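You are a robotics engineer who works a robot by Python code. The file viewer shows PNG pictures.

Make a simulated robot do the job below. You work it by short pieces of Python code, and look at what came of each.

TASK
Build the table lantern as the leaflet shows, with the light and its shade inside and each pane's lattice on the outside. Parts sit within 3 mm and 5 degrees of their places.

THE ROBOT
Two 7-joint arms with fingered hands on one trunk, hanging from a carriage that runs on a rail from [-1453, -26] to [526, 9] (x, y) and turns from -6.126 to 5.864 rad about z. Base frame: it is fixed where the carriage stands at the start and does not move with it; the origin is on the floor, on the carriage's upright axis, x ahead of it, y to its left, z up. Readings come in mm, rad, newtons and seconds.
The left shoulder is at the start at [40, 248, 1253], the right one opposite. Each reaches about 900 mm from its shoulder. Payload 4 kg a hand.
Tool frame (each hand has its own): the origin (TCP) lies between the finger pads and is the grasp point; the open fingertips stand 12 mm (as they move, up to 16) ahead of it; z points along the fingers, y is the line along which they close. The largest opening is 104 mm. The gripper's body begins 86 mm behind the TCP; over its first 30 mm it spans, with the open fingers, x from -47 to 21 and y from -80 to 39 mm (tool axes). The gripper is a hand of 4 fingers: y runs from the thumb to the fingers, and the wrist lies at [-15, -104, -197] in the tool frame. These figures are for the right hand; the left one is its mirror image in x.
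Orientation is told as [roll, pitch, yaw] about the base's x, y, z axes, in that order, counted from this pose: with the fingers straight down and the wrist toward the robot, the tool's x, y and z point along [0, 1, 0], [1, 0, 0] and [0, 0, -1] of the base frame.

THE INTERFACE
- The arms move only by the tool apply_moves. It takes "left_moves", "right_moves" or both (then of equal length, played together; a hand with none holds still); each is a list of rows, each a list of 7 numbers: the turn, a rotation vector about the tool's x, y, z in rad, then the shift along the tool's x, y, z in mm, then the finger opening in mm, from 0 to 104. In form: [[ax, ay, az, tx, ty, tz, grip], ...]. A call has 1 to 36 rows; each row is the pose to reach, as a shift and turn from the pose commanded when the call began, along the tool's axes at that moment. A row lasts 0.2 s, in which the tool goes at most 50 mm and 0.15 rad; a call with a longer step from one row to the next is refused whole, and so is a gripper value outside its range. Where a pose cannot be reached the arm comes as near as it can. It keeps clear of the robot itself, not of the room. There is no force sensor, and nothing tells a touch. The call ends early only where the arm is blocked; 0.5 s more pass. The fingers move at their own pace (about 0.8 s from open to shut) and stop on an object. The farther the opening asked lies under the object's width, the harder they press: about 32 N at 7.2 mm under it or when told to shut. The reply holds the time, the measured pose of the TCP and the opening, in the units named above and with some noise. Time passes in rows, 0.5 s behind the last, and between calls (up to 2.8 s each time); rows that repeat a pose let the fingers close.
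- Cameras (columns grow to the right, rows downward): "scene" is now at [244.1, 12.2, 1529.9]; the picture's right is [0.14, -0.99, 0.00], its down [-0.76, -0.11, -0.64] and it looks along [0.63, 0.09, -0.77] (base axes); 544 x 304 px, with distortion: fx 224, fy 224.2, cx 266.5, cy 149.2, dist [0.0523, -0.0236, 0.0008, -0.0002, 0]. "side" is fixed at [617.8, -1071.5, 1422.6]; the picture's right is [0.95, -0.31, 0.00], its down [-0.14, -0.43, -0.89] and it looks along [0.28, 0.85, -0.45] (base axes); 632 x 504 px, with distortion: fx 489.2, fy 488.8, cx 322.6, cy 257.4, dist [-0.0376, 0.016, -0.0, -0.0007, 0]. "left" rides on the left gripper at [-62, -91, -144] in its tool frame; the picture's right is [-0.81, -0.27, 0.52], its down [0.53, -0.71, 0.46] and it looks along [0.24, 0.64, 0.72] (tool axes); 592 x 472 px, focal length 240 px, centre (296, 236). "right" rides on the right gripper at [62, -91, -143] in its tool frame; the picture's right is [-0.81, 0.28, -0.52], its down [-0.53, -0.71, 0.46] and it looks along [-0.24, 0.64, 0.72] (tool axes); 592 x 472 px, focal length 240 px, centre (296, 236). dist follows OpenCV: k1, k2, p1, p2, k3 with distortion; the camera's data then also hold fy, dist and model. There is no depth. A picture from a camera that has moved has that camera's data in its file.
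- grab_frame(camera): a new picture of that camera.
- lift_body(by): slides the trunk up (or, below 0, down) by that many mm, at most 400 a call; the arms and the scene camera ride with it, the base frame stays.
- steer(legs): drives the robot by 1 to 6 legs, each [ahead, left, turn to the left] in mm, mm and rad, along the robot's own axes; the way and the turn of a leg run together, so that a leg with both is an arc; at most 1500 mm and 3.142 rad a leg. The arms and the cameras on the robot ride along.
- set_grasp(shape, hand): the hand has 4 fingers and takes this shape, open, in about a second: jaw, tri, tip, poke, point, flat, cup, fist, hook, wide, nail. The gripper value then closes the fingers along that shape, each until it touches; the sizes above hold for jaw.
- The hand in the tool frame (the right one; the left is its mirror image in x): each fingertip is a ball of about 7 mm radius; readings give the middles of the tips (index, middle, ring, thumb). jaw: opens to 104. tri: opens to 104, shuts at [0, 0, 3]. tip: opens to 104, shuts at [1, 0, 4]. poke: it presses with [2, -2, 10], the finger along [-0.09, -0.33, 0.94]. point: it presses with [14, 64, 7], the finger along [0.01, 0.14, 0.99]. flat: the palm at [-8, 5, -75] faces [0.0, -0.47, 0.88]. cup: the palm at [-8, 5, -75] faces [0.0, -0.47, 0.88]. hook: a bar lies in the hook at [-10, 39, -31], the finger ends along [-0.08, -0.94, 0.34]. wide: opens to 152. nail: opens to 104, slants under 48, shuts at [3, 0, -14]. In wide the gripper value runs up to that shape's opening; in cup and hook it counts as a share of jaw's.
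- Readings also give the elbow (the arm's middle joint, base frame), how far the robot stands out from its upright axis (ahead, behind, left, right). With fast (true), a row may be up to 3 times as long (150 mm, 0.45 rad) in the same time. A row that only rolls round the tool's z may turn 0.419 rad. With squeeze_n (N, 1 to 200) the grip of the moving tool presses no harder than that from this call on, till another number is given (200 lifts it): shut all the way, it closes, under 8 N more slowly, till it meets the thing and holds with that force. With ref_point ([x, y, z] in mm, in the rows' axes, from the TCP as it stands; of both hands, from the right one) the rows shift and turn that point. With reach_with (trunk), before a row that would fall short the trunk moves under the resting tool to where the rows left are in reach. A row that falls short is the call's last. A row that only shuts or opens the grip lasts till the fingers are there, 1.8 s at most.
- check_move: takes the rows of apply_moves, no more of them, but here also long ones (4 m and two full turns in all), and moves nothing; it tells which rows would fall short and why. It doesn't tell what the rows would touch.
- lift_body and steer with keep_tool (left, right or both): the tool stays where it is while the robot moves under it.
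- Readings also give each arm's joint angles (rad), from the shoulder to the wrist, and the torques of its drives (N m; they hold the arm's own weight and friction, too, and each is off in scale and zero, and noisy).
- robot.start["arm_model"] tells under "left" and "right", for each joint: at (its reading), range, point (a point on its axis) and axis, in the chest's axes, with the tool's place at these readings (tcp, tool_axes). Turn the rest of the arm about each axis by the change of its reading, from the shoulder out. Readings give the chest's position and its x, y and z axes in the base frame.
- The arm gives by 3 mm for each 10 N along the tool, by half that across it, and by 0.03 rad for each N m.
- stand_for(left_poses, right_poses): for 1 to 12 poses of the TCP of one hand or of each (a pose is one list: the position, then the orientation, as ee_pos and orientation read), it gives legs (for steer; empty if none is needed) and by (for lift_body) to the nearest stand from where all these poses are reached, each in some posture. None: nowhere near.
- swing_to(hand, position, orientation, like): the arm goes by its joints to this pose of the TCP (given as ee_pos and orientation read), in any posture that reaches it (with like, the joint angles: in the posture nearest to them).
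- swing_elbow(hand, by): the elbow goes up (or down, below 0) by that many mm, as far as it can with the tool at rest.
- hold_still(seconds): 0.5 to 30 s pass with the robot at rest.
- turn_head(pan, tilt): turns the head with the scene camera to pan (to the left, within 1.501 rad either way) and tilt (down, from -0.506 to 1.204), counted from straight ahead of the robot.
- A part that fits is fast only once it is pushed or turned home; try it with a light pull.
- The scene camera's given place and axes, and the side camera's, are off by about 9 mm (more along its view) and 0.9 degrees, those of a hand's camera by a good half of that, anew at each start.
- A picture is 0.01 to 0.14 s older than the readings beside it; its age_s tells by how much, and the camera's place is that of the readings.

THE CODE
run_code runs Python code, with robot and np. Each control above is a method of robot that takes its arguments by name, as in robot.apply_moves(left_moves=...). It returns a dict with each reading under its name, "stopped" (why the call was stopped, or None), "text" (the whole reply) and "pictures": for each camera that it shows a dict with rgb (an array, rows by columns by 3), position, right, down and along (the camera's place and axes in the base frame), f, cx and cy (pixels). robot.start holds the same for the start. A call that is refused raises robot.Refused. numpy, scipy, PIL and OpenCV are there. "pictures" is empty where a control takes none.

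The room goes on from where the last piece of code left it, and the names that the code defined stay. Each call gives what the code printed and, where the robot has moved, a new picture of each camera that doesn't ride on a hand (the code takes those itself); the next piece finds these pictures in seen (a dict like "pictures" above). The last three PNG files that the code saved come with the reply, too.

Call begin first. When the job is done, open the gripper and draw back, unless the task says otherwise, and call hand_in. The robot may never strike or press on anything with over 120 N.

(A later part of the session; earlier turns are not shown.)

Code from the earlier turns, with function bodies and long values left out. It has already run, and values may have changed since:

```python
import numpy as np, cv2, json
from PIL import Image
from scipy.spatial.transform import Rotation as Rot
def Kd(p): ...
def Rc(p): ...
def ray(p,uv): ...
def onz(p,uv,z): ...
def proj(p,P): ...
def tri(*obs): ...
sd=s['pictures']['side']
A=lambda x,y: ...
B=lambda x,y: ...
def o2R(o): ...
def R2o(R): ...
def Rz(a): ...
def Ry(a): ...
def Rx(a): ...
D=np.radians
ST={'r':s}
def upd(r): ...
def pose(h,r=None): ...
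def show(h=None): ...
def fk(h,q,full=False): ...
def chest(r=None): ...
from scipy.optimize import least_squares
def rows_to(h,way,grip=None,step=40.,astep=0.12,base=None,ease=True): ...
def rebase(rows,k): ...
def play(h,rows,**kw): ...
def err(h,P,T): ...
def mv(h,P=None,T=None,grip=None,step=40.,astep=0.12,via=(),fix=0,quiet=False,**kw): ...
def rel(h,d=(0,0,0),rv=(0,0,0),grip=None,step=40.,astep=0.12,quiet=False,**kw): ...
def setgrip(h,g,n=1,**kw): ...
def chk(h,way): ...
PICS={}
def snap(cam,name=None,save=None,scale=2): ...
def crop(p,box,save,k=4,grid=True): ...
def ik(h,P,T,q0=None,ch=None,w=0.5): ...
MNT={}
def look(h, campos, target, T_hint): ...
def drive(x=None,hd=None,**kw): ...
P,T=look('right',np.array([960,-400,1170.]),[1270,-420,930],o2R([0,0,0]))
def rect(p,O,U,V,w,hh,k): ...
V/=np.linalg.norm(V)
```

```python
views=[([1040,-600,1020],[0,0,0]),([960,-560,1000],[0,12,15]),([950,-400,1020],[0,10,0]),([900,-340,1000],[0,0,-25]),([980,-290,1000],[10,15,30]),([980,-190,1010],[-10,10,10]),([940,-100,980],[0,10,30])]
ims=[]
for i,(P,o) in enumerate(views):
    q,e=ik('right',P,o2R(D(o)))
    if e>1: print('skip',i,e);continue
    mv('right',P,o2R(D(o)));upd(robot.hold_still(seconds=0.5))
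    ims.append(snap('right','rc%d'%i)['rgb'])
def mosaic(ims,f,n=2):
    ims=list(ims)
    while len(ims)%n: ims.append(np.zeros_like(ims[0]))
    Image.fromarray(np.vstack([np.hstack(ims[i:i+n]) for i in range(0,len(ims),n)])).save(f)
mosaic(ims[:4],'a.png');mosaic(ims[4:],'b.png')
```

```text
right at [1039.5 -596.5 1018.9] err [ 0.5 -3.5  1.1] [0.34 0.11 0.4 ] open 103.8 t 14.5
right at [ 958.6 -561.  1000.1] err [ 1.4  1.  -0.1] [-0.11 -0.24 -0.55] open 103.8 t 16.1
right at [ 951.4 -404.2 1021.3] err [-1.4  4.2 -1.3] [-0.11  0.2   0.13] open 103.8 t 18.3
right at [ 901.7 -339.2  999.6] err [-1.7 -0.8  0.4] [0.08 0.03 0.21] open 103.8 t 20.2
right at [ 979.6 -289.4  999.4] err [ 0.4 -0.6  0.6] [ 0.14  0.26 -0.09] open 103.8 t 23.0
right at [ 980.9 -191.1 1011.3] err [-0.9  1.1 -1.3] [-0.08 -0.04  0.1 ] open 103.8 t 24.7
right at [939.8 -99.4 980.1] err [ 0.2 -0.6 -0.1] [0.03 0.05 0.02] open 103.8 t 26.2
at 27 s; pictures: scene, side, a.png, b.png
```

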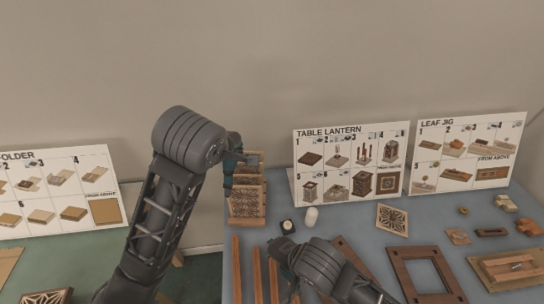

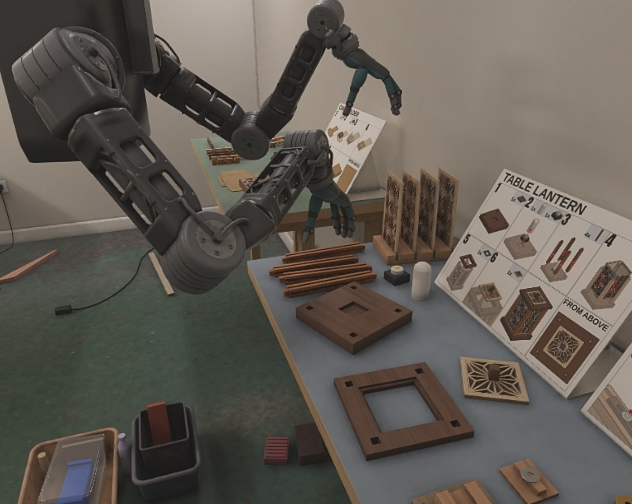

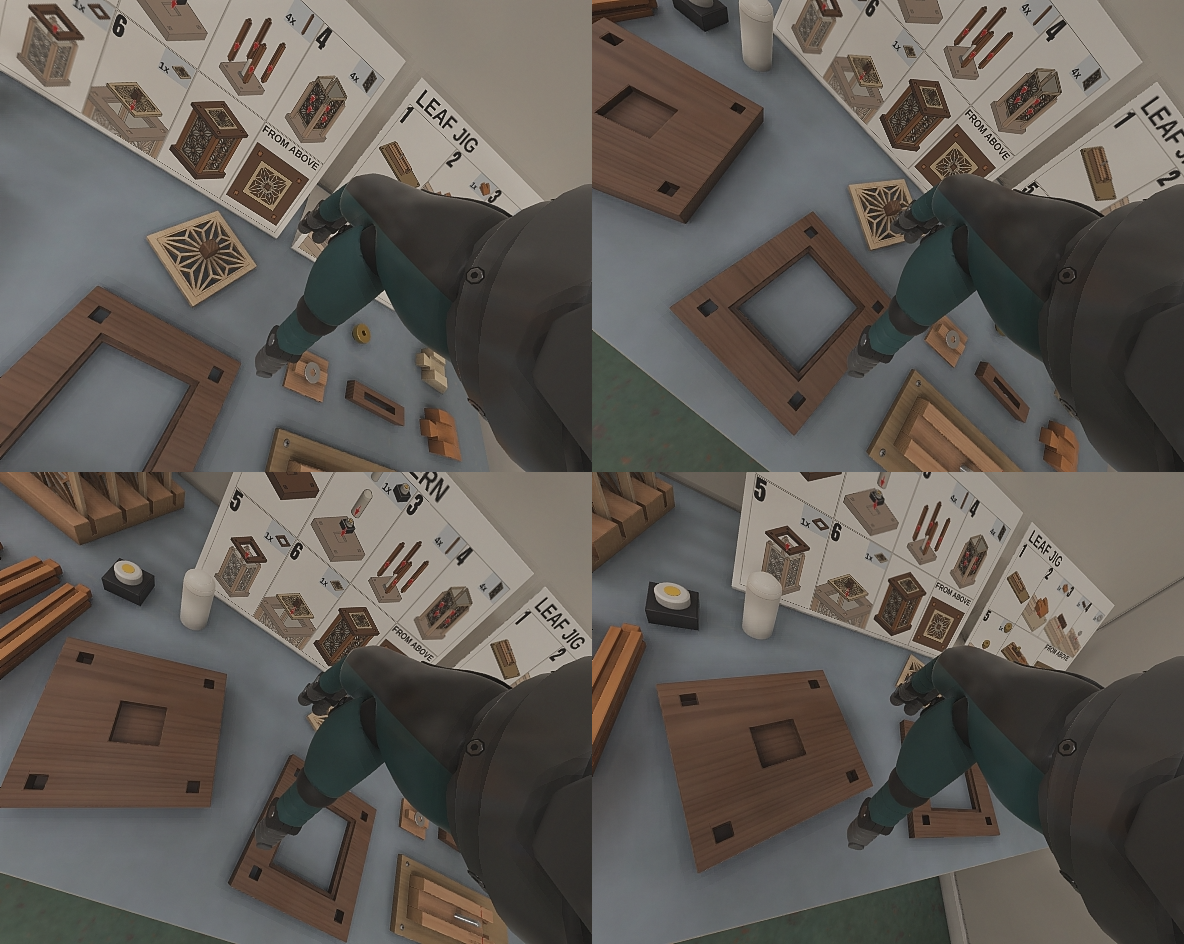

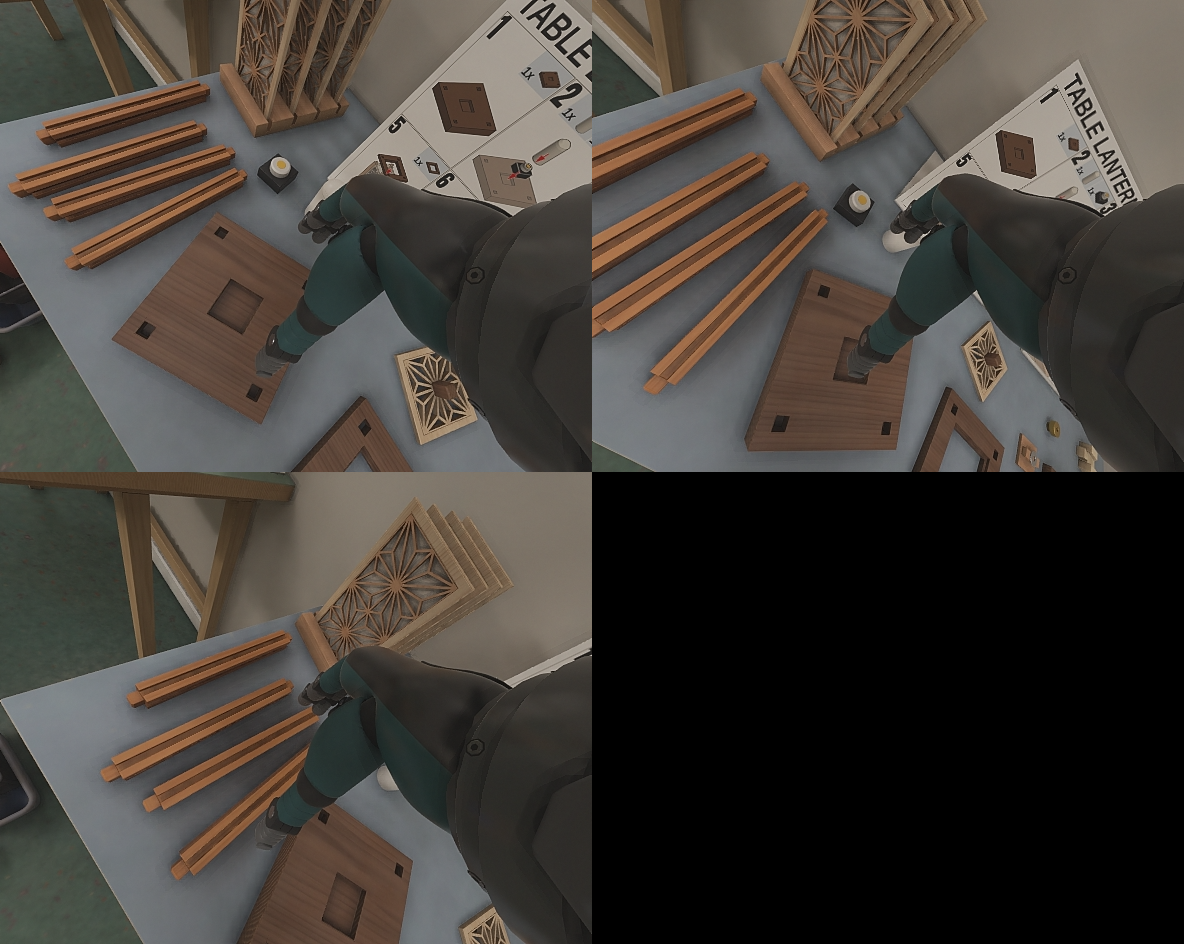

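```python
crop(PICS['rc4'],(0,60,300,280),'a.png',4);crop(PICS['rc6'],(80,140,340,420),'b.png',4);crop(PICS['rc5'],(0,60,300,400),'c.png',3)
for k in PICS: print(k,PICS[k]['tool'][0])
```

```text
r0 [ 907.7 -472.9 1216.3]
l0 [1090.6    6.  1230.7]
r1 [1129.8 -497.7 1061.7]
r2 [1159.9 -642.8 1049.3]
rc0 [1039.9 -596.5 1019.1]
rc1 [ 959.6 -560.4 1000. ]
rc2 [ 951.3 -404.4 1021.2]
rc3 [ 901.4 -339.1  999.1]
rc4 [ 979.6 -289.4  999.3]
rc5 [ 980.8 -191.  1011.1]
rc6 [940.  -99.6 980.1]
at 27 s; pictures: a.png, b.png, c.png
```

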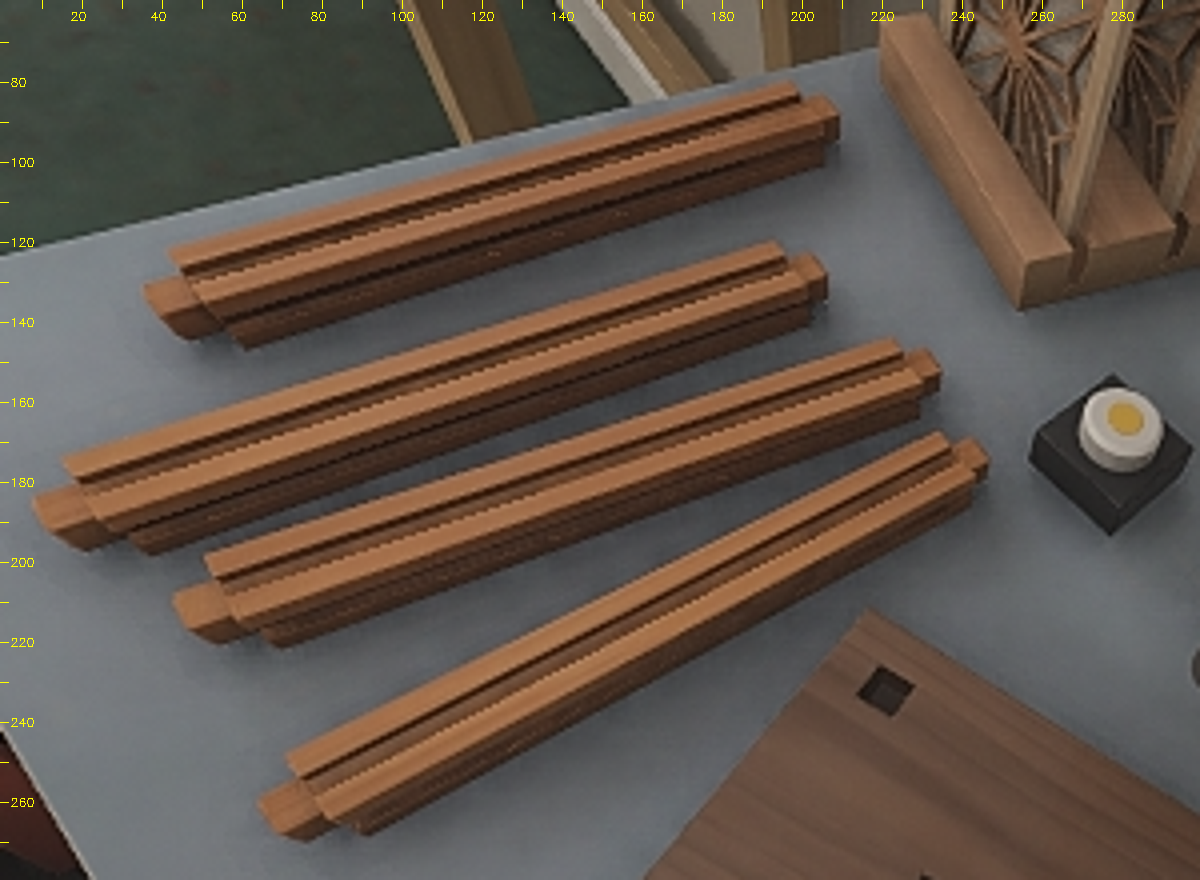

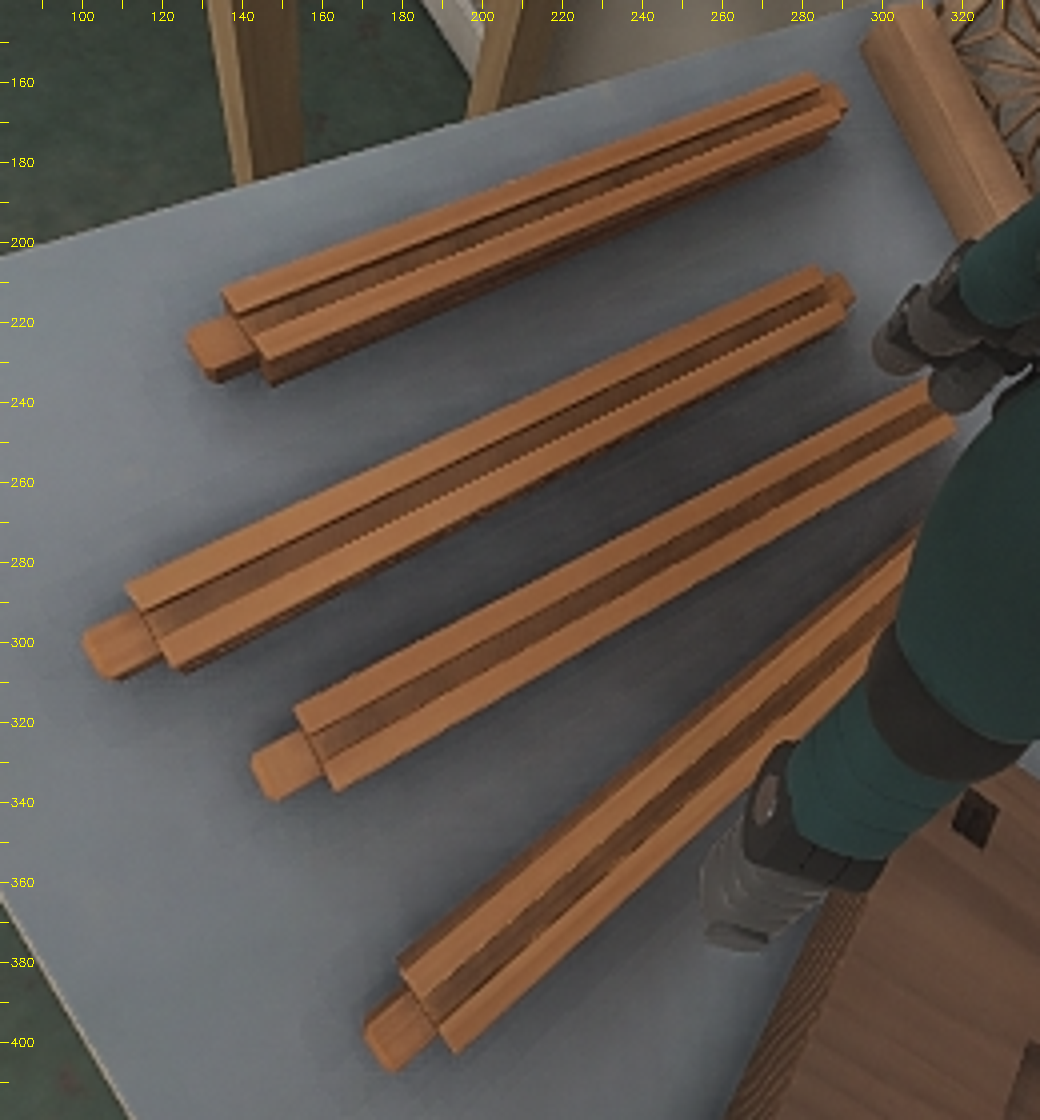

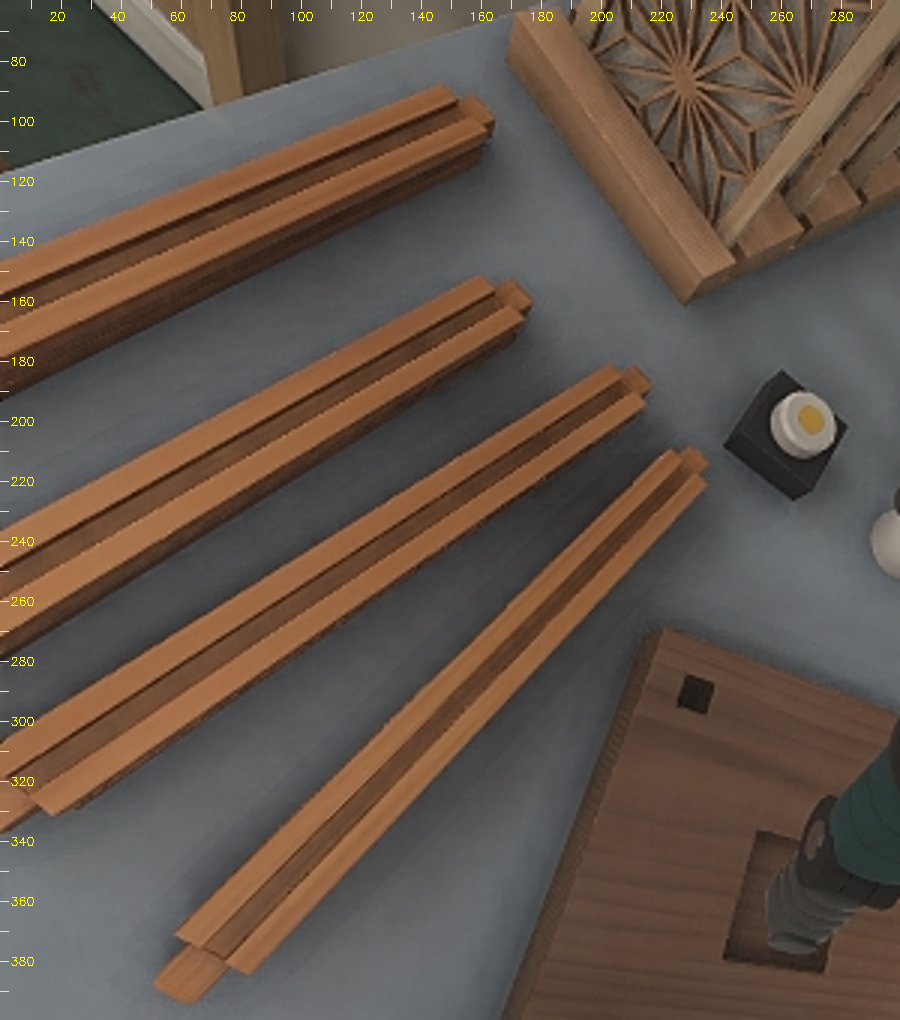

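```python
mv('right',[900,-560,1130],o2R(D([0,0,-10])),via=[([930,-200,1100],None)])
views=[([1000,100,1120],[0,10,-10]),([960,140,1000],[0,15,-30]),([940,40,1000],[0,10,-10]),([960,-90,1010],[10,15,-30]),([960,-170,1030],[0,10,-50]),([1030,-150,1060],[-10,10,-35])]
ims=[]
for i,(P,o) in enumerate(views):
    q,e=ik('left',P,o2R(D(o)))
    if e>1: print('skip',i,e);continue
    mv('left',P,o2R(D(o)));upd(robot.hold_still(seconds=0.5))
    ims.append(snap('left','lc%d'%i)['rgb']);print(ST['r']['left_elbow'])
mosaic(ims[:4],'a.png')
if ims[4:]: mosaic(ims[4:],'b.png')
```

```text
right at [ 897.1 -561.8 1128.5] err [2.9 1.8 1.5] [-0.08 -0.45 -0.03] open 103.8 t 29.9
left at [ 996.7  103.2 1118.8] err [ 3.3 -3.2  1.2] [-0.05  0.39 -0.13] open 104.0 t 31.4
[780.2, 355.4, 1108.8]
left at [ 960.7  139.4 1002.1] err [-0.7  0.6 -2.1] [ 0.01 -0.42  0.25] open 104.0 t 33.2
[708.6, 435.1, 1114.9]
left at [ 941.7   39.5 1002. ] err [-1.7  0.5 -2. ] [ 0.27  0.22 -0.01] open 104.0 t 34.9
[720.3, 349.0, 1071.3]
left at [ 959.3  -92.5 1003.5] err [0.7 2.5 6.5] [-0.18 -0.04 -0.05] open 104.0 t 36.6
[808.8, 234.4, 1108.0]
left at [ 962.2 -171.3 1031. ] err [-2.2  1.3 -1. ] [-0.3   0.05  0.06] open 104.0 t 38.3
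[830.5, 209.5, 1129.4]
left at [1031.3 -149.  1060.3] err [-1.3 -1.  -0.3] [ 0.01 -0.04  0.06] open 104.0 t 39.8
[833.0, 215.1, 1135.0]
at 40 s; pictures: scene, side, a.png, b.png
```

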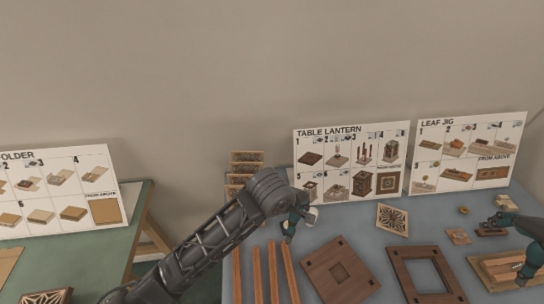

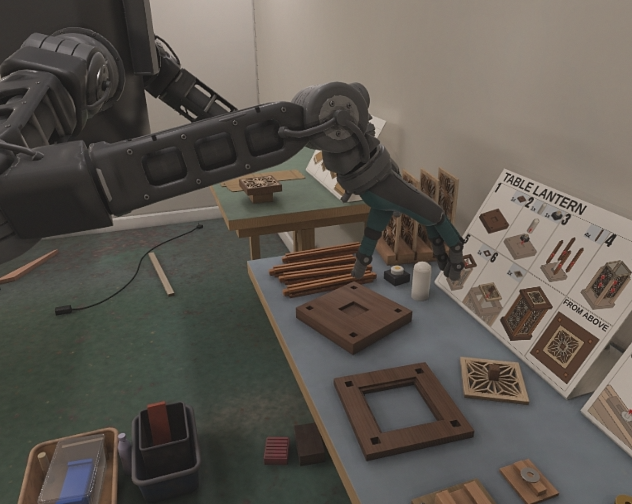

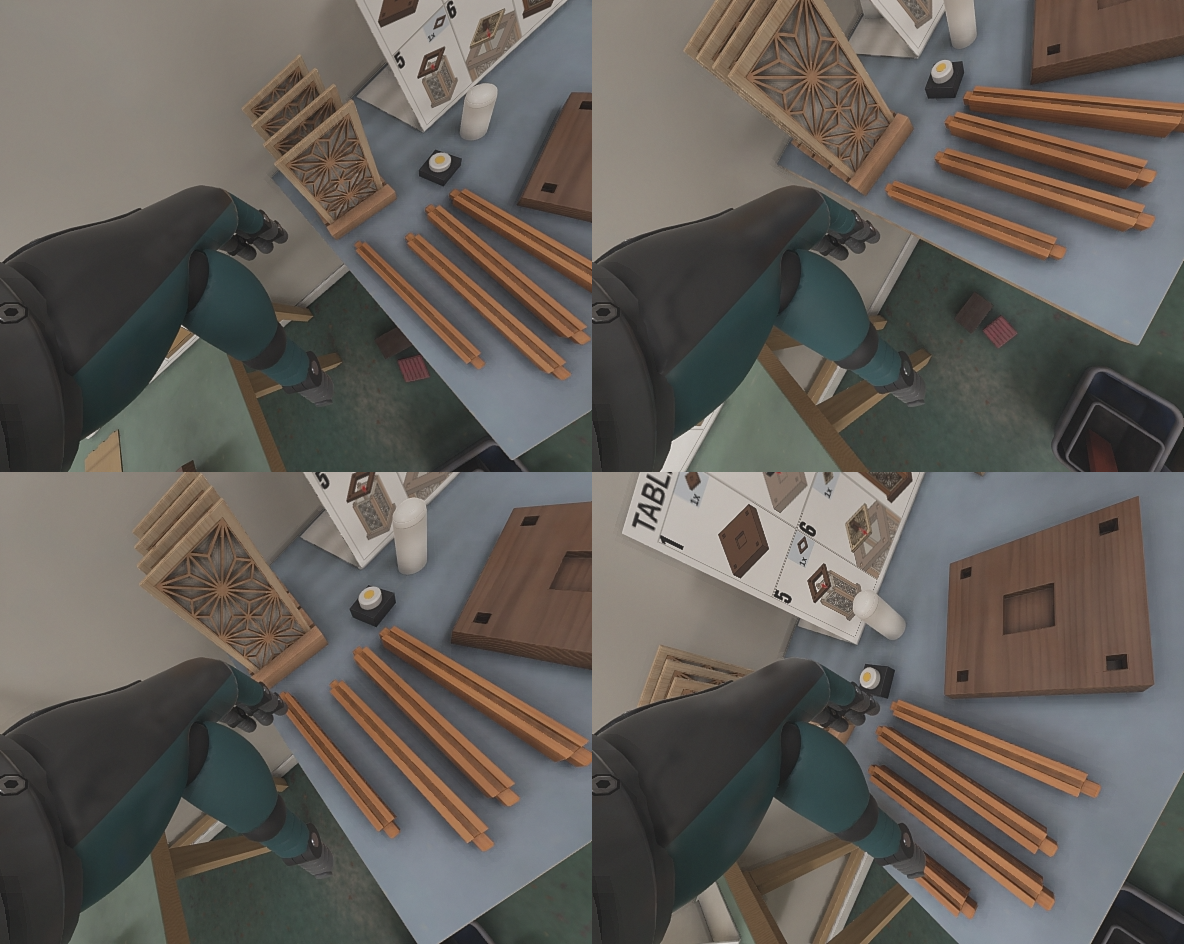

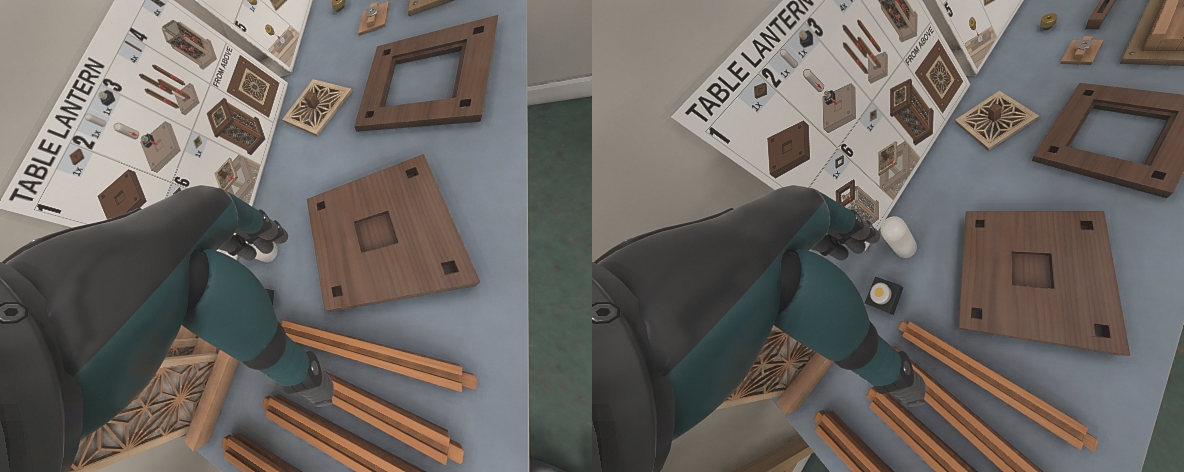

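```python
crop(PICS['lc1'],(280,60,592,280),'a.png',4);crop(PICS['lc0'],(230,40,410,250),'b.png',5);crop(PICS['lc2'],(340,130,592,390),'c.png',4)
```

```text
at 40 s; pictures: a.png, b.png, c.png
```

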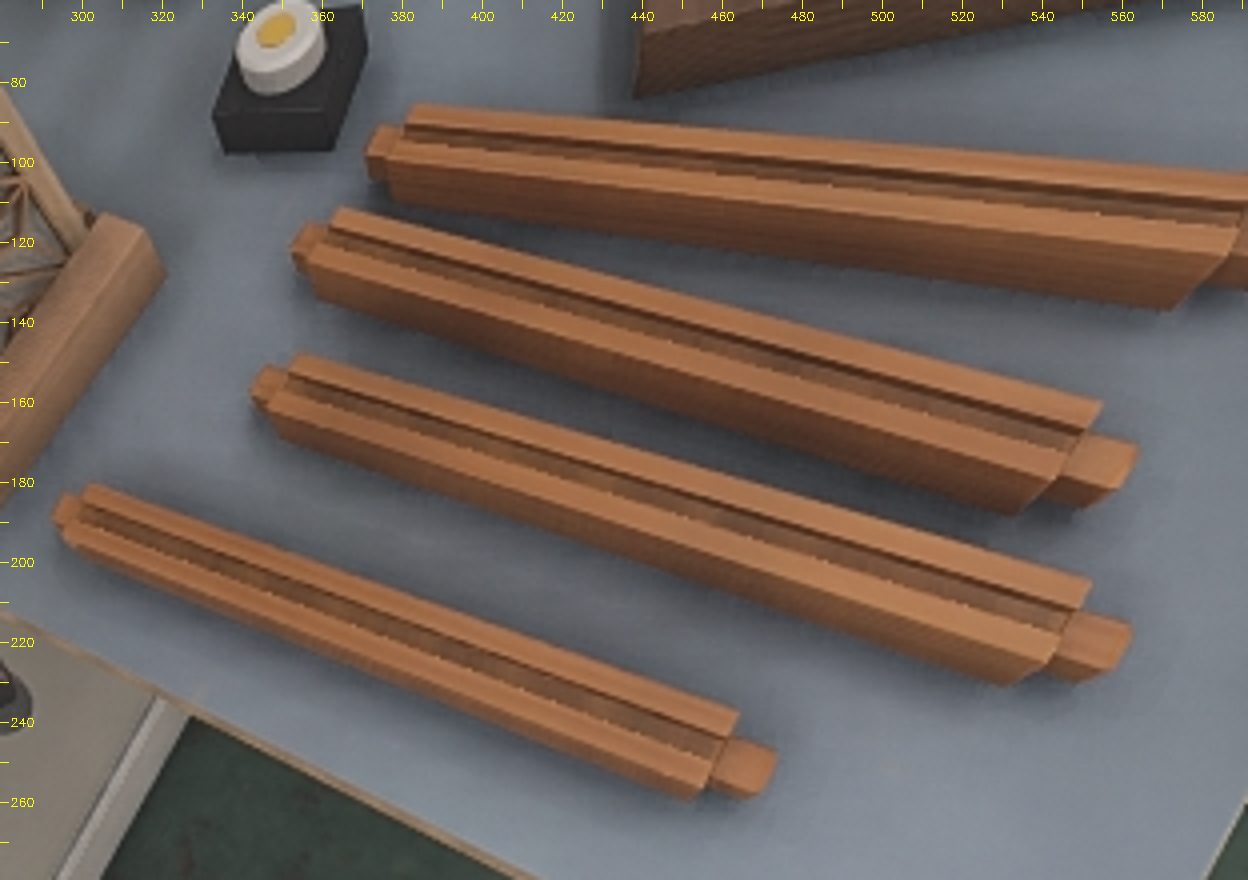

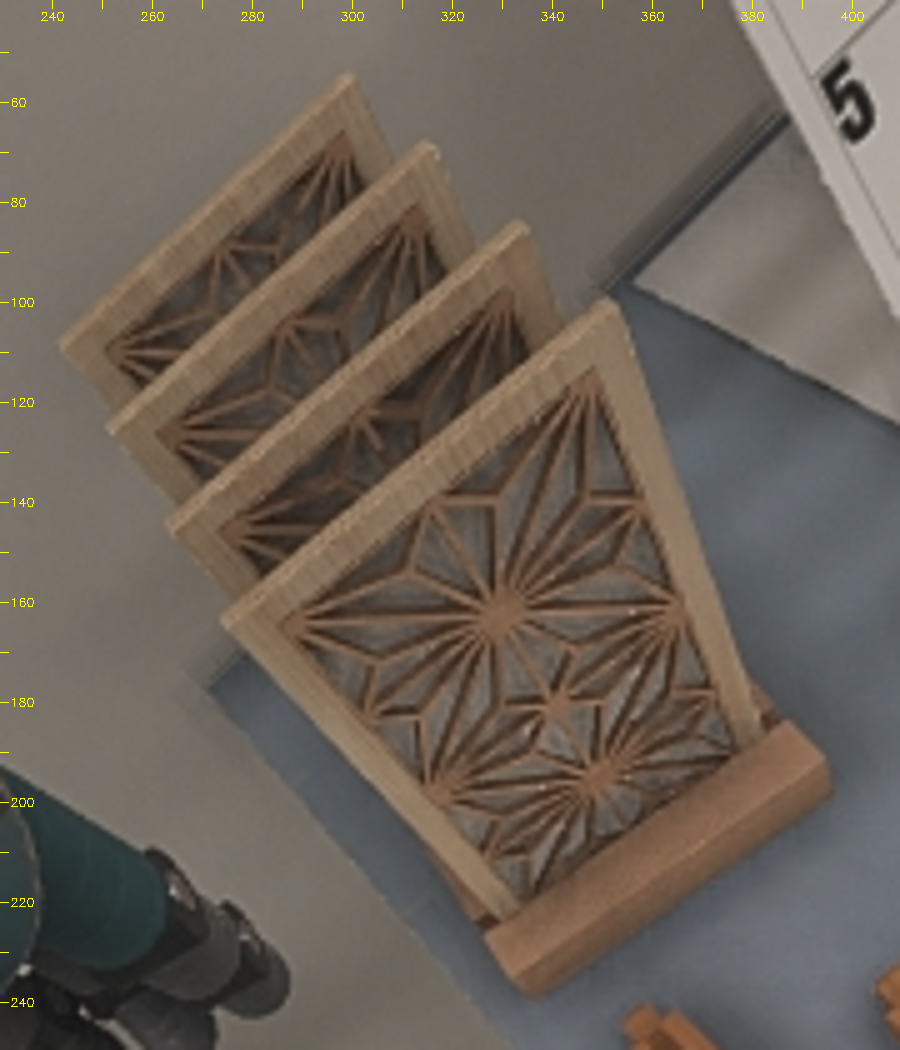

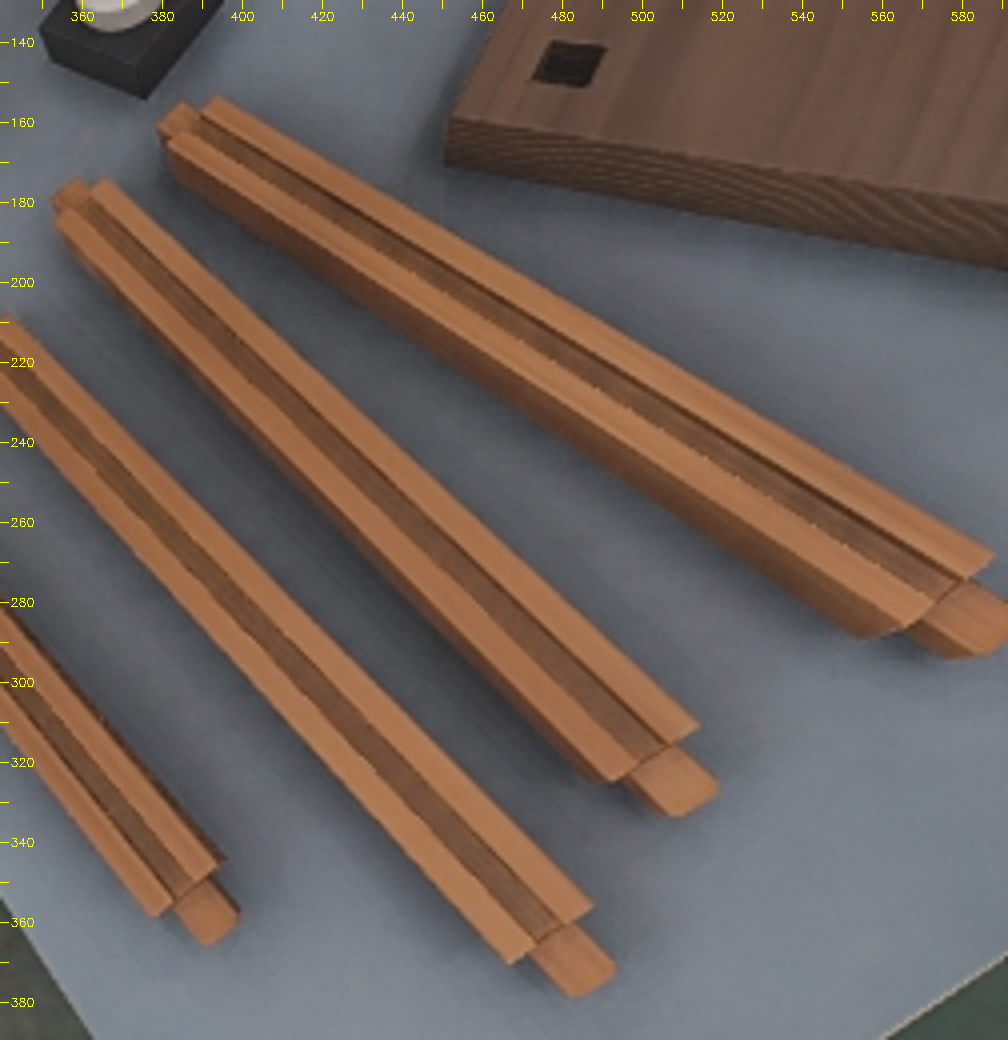

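```python
PICS['side0']=dict(sd,cam='side')
for h in['left','right']:
    L=[(p['tool'][1].T@(p['position']-p['tool'][0]),p['tool'][1].T@Rc(p)) for k,p in PICS.items() if p['cam']==h]
    t=np.mean([a for a,b in L],0);Rm=Rot.from_matrix([b for a,b in L]).mean();print(h,t,np.std([a for a,b in L],0),np.degrees(np.std([(Rm.inv()*Rot.from_matrix(b)).as_rotvec() for a,b in L],0)))
    MNT[h]=(t,Rm.as_matrix())
HM=np.zeros((472,592),np.uint8)
cv2.fillPoly(HM,[np.array([(250,380),(255,335),(300,285),(305,250),(292,232),(305,200),(350,168),(400,175),(500,205),(560,178),(592,180),(592,472),(530,472),(460,410),(440,360),(385,305),(330,345),(285,385)])],1)
HMASK={'right':HM>0,'left':None}
HL=np.zeros((472,592),np.uint8)
cv2.fillPoly(HL,[np.array([(0,250),(100,205),(200,178),(240,188),(295,230),(290,250),(262,265),(290,325),(340,375),(340,412),(300,412),(240,368),(185,335),(90,435),(85,472),(0,472)])],1);HMASK['left']=HL>0
H0=np.array([[984.36,-184.89,875.92],[1036.41,-304.53,876.83],[916.96,-356.03,876.73],[865.35,-236.99,875.],[995.31,-476.37,863.52],[987.54,-607.53,864.52],[857.48,-599.61,863.93],[864.85,-470.79,863.44]])
out=[]
for k in ['rc0','rc1','rc2','rc3','rc4','rc5','lc3','lc4','lc5','side0']:
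    p=PICS[k];im=cv2.resize(p['rgb'],(592,472)).copy() if k=='side0' else p['rgb'].copy()
    if k!='side0':
        for u in proj(p,H0): cv2.circle(im,(int(u[0]),int(u[1])),2,(0,255,0),-1)
        im[HMASK[p['cam']]]//=2
        out.append(im)
mosaic(out,'a.png',3)
```

```text
left [ -62.53  -91.21 -142.66] [0.92 0.74 0.24] [0.1  0.05 0.08]
right [  62.35  -91.95 -143.42] [0.73 0.61 0.77] [0.06 0.08 0.06]
at 40 s; pictures: a.png
```

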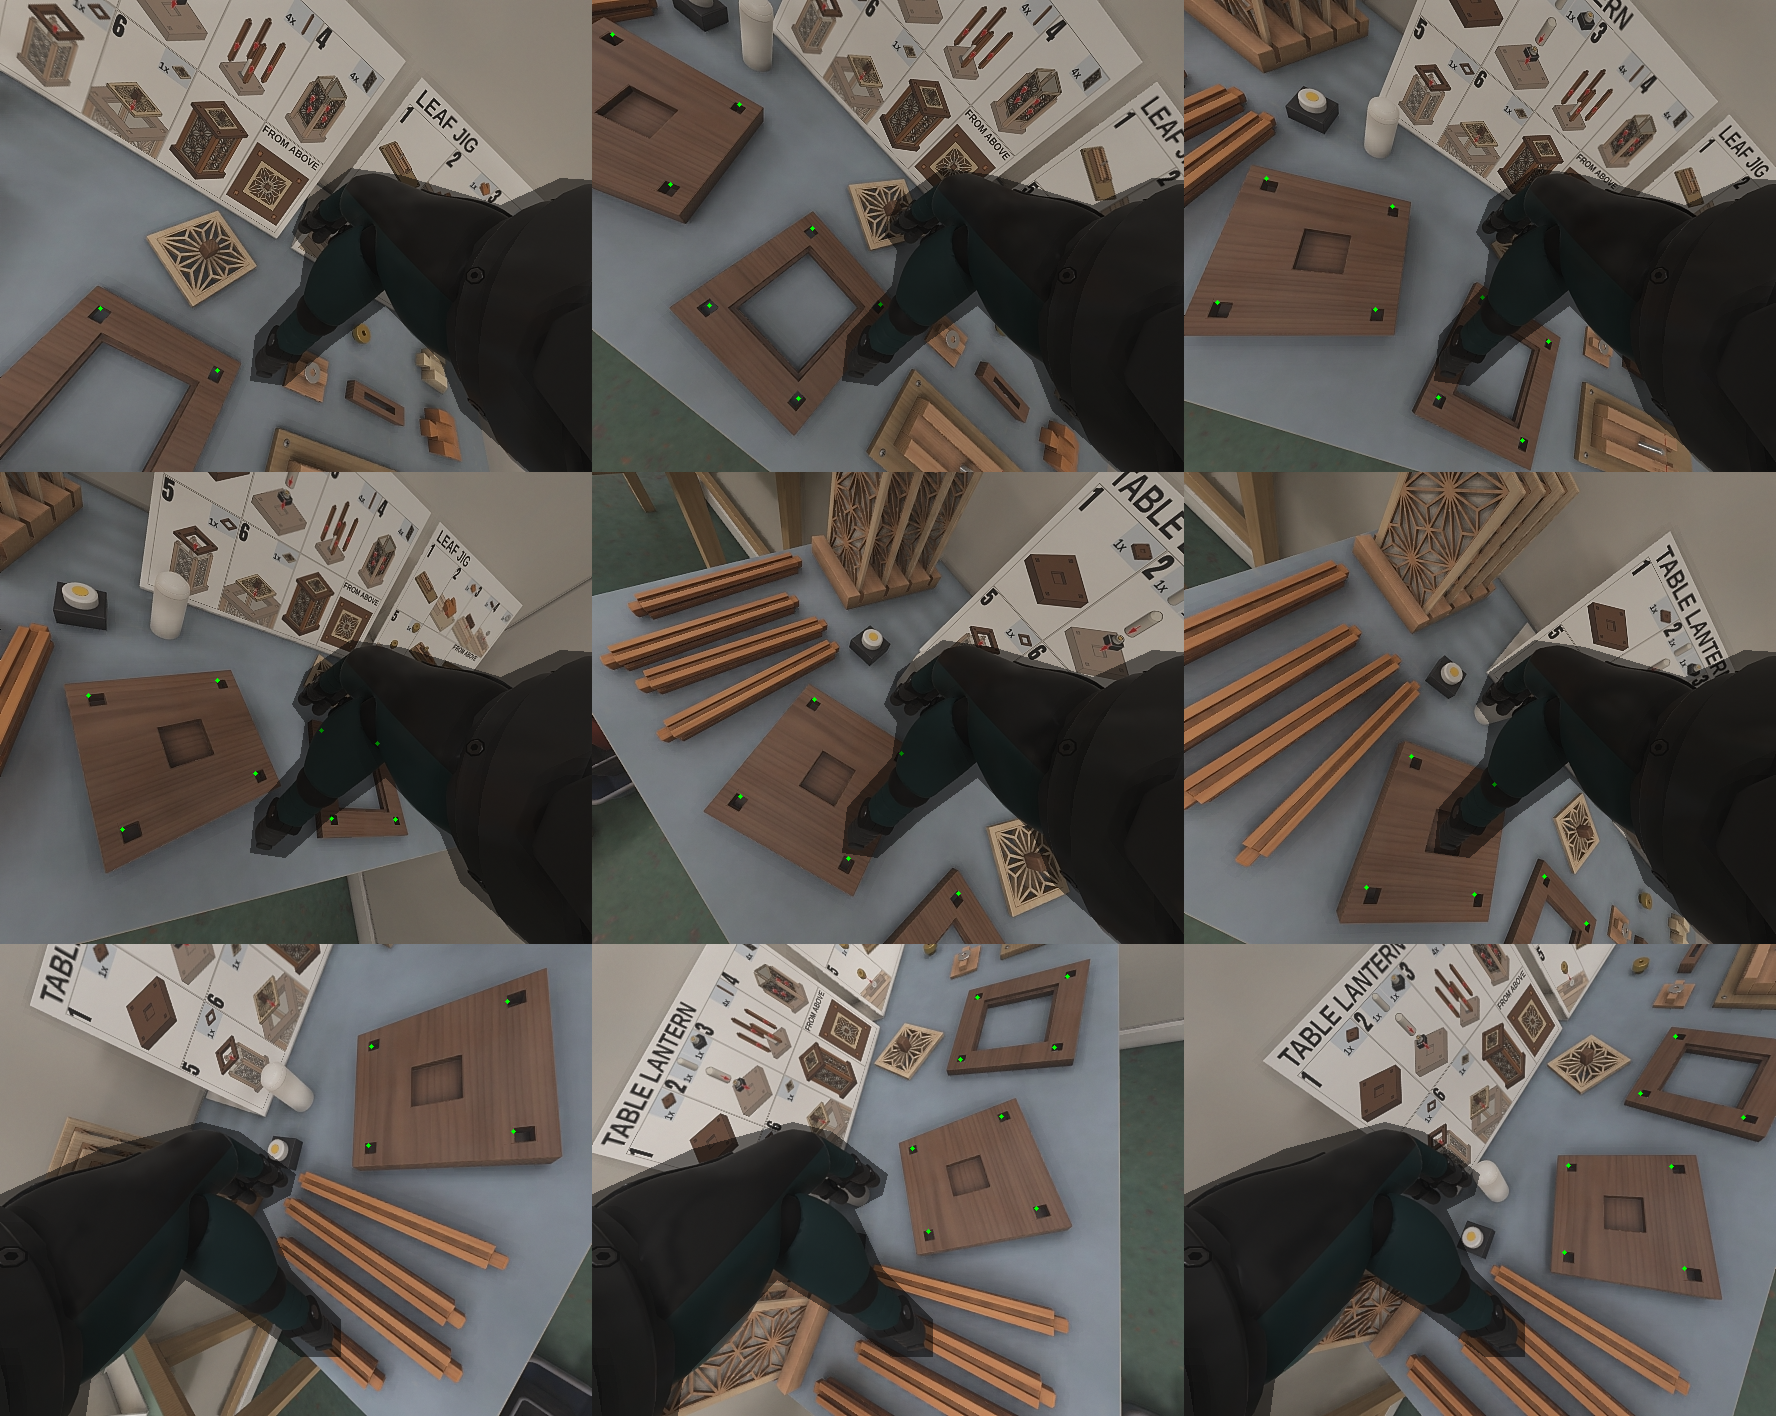

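```python
def blob(p,u,r=14):
    g=p['rgb'].astype(float);x,y=int(round(u[0])),int(round(u[1]))
    if x<r or y<r or x>=g.shape[1]-r or y>=g.shape[0]-r: return None
    if p['cam'] in HMASK and HMASK[p['cam']][y-8:y+9,x-8:x+9].any(): return None
    w=g[y-r:y+r+1,x-r:x+r+1,0];m=(w<0.68*np.median(w)).astype(np.uint8)
    m=cv2.morphologyEx(m,cv2.MORPH_CLOSE,np.ones((3,3),np.uint8))
    n,l,st,ce=cv2.connectedComponentsWithStats(m)
    c=[(np.linalg.norm(ce[i]-r),i) for i in range(1,n) if st[i,4]>15 and st[i,0]>0 and st[i,1]>0 and st[i,0]+st[i,2]<2*r+1 and st[i,1]+st[i,3]<2*r+1]
    if not c: return None
    return ce[min(c)[1]]+[x-r,y-r]
OBS=[]
for k,p in PICS.items():
    if k in('r0','l0'): continue
    Q=(H0-p['position'])@Rc(p)
    for j,u in enumerate(proj(p,H0)):
        if Q[j,2]<50: continue
        b=blob(p,u,18 if p['cam']!='side' else 12)
        if b is not None: OBS.append((k,j,b))
print(len(OBS))
CAL={'left':np.zeros(6),'right':np.zeros(6),'side':np.zeros(6),'scene':np.zeros(6)}
def cal(p,c=None):
    c=CAL[p['cam']] if c is None else c
    R=Rc(p);R2=R@Rot.from_rotvec(c[3:]).as_matrix()
    return dict(p,position=p['position']+R@c[:3],right=R2[:,0],down=R2[:,1],along=R2[:,2])
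def f(x):
    C={'left':x[:6],'right':x[6:12],'side':x[12:18]};X=x[18:].reshape(-1,3);res=[]
    cs={k:cal(PICS[k],C[PICS[k]['cam']]) for k in set(o[0] for o in OBS)}
    for k,j,b in OBS: res+=list((proj(cs[k],X[j])[0]-b)/0.6)
    for n in C: res+=list(C[n][:3]/(4 if n!='side' else 7))+list(C[n][3:]/(0.007 if n!='side' else 0.012))
    return np.array(res)
o=least_squares(f,np.r_[np.zeros(18),H0.ravel()],loss='soft_l1',x_scale=np.r_[[1,1,1,.003,.003,.003]*3,np.ones(24)])
x=o.x;print(x[:18].reshape(3,6)*[1,1,1,57.3,57.3,57.3]);H1=x[18:].reshape(-1,3);print(H1)
print(np.abs(o.fun[:2*len(OBS)]*.6).round(1))
for i in(0,4): print([np.linalg.norm(H1[i+j]-H1[i+(j+1)%4]).round(2) for j in range(4)])
CAL['left'],CAL['right'],CAL['side']=x[:6],x[6:12],x[12:18]
```

```text
52
[[-0.4  -9.44  2.66 -0.2   0.44  0.17]
 [ 2.25 -3.78 -9.45  0.08  0.08  0.2 ]
 [-0.06 -4.39  8.37  0.53  0.08  0.02]]
[[ 979.38 -189.07  888.  ]
 [1029.65 -306.38  888.73]
 [ 912.58 -356.99  889.14]
 [ 861.67 -239.83  888.22]
 [ 989.04 -475.9   875.59]
 [ 981.51 -603.78  875.44]
 [ 853.96 -596.15  875.37]
 [ 861.61 -468.63  875.44]]
[0.1 0.4 0.  0.4 0.3 0.1 0.1 0.2 0.1 0.2 0.  0.3 0.2 0.  0.  0.4 0.  0.6 0.  0.4 0.2 0.5 0.3 0.3 0.1 0.1 0.3 0.2 0.2 0.3 0.3 0.4 0.3 0.3 0.4 0.2 0.7 0.4 1.  0.3 0.  0.3
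 0.3 0.1 0.  0.1 0.5 0.2 0.  0.3 0.2 0.3 0.3 0.3 0.1 0.2 0.  0.2 0.1 0.1 0.1 0.3 0.2 0.  0.1 0.  0.3 0.1 0.3 0.2 0.2 0.  0.1 0.  0.1 0.  0.2 0.1 0.1 0.5 0.  0.1 0.2 0.
 0.  0.2 0.2 0.1 0.1 0.  0.1 0.  0.2 0.  0.  0.2 0.1 0.1 0.1 0.1 0.  0.  0.  0.2]
[np.float64(127.63), np.float64(127.55), np.float64(127.75), np.float64(128.18)]
[np.float64(128.11), np.float64(127.78), np.float64(127.76), np.float64(127.64)]
at 40 s; pictures: none, as the robot has not moved
```

```python
import time
t0=time.time()
L=[];Cc=[]
for i in range(6):
    r=upd(robot.hold_still(seconds=0.5));L.append(r['left_ee_pos']+list(np.degrees(r['left_orientation'])));Cc.append(snap('left')['position'])
print(np.array(L),np.array(Cc),time.time()-t0)
for d in [(0,0,1),(0,0,1),(0,0,-1),(0,0,-1),(1,0,0),(1,0,0),(-1,0,0),(-1,0,0),(0,1,0),(0,-1,0),(0,0,20),(0,0,-20)]:
    p0=pose('left')[0];rel('left',d,quiet=True);print(d,pose('left')[0]-p0,ST['r']['chest position'])
print(time.time()-t0)
```

```text
[[1031.   -149.   1059.9    -9.97   10.14  -35.18]
 [1031.   -149.   1060.     -9.97   10.14  -35.18]
 [1031.   -149.   1060.     -9.97   10.14  -35.18]
 [1031.   -149.   1060.     -9.97   10.14  -35.18]
 [1031.   -149.   1060.     -9.97   10.14  -35.18]
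 [1031.   -149.   1060.     -9.97   10.14  -35.18]] [[ 957.5 -142.  1225. ]
 [ 957.5 -142.  1225. ]
 [ 957.5 -142.  1225. ]
 [ 957.5 -142.  1225. ]
 [ 957.5 -142.  1225. ]
 [ 957.5 -142.  1225. ]] 10.081620931625366
(0, 0, 1) [-0.6  1.1  0.6] [505.9, 9.3, 1350.3]
(0, 0, 1) [-1.4 -2.2  1.4] [505.9, 9.3, 1350.3]
(0, 0, -1) [0.  0.1 0. ] [505.9, 9.3, 1350.3]
(0, 0, -1) [-1.5  1.3 -2.6] [505.8, 9.3, 1350.3]
(1, 0, 0) [ 3.4 -0.6  0.3] [505.9, 9.3, 1350.3]
(1, 0, 0) [ 1.1 -0.6 -0.4] [505.9, 9.3, 1350.3]
(-1, 0, 0) [-1.6  1.8  1.2] [505.8, 9.4, 1350.3]
(-1, 0, 0) [0.1 0.  0. ] [505.9, 9.3, 1350.3]
(0, 1, 0) [0. 0. 0.] [505.9, 9.3, 1350.3]
(0, -1, 0) [-0.7 -1.1 -0.7] [505.9, 9.3, 1350.3]
(0, 0, 20) [-1.5 -0.9 19.6] [505.7, 9.4, 1350.4]
(0, 0, -20) [  0.5   0.9 -20.4] [506.0, 9.3, 1350.5]
15.51165246963501
at 49 s; pictures: scene, side
```

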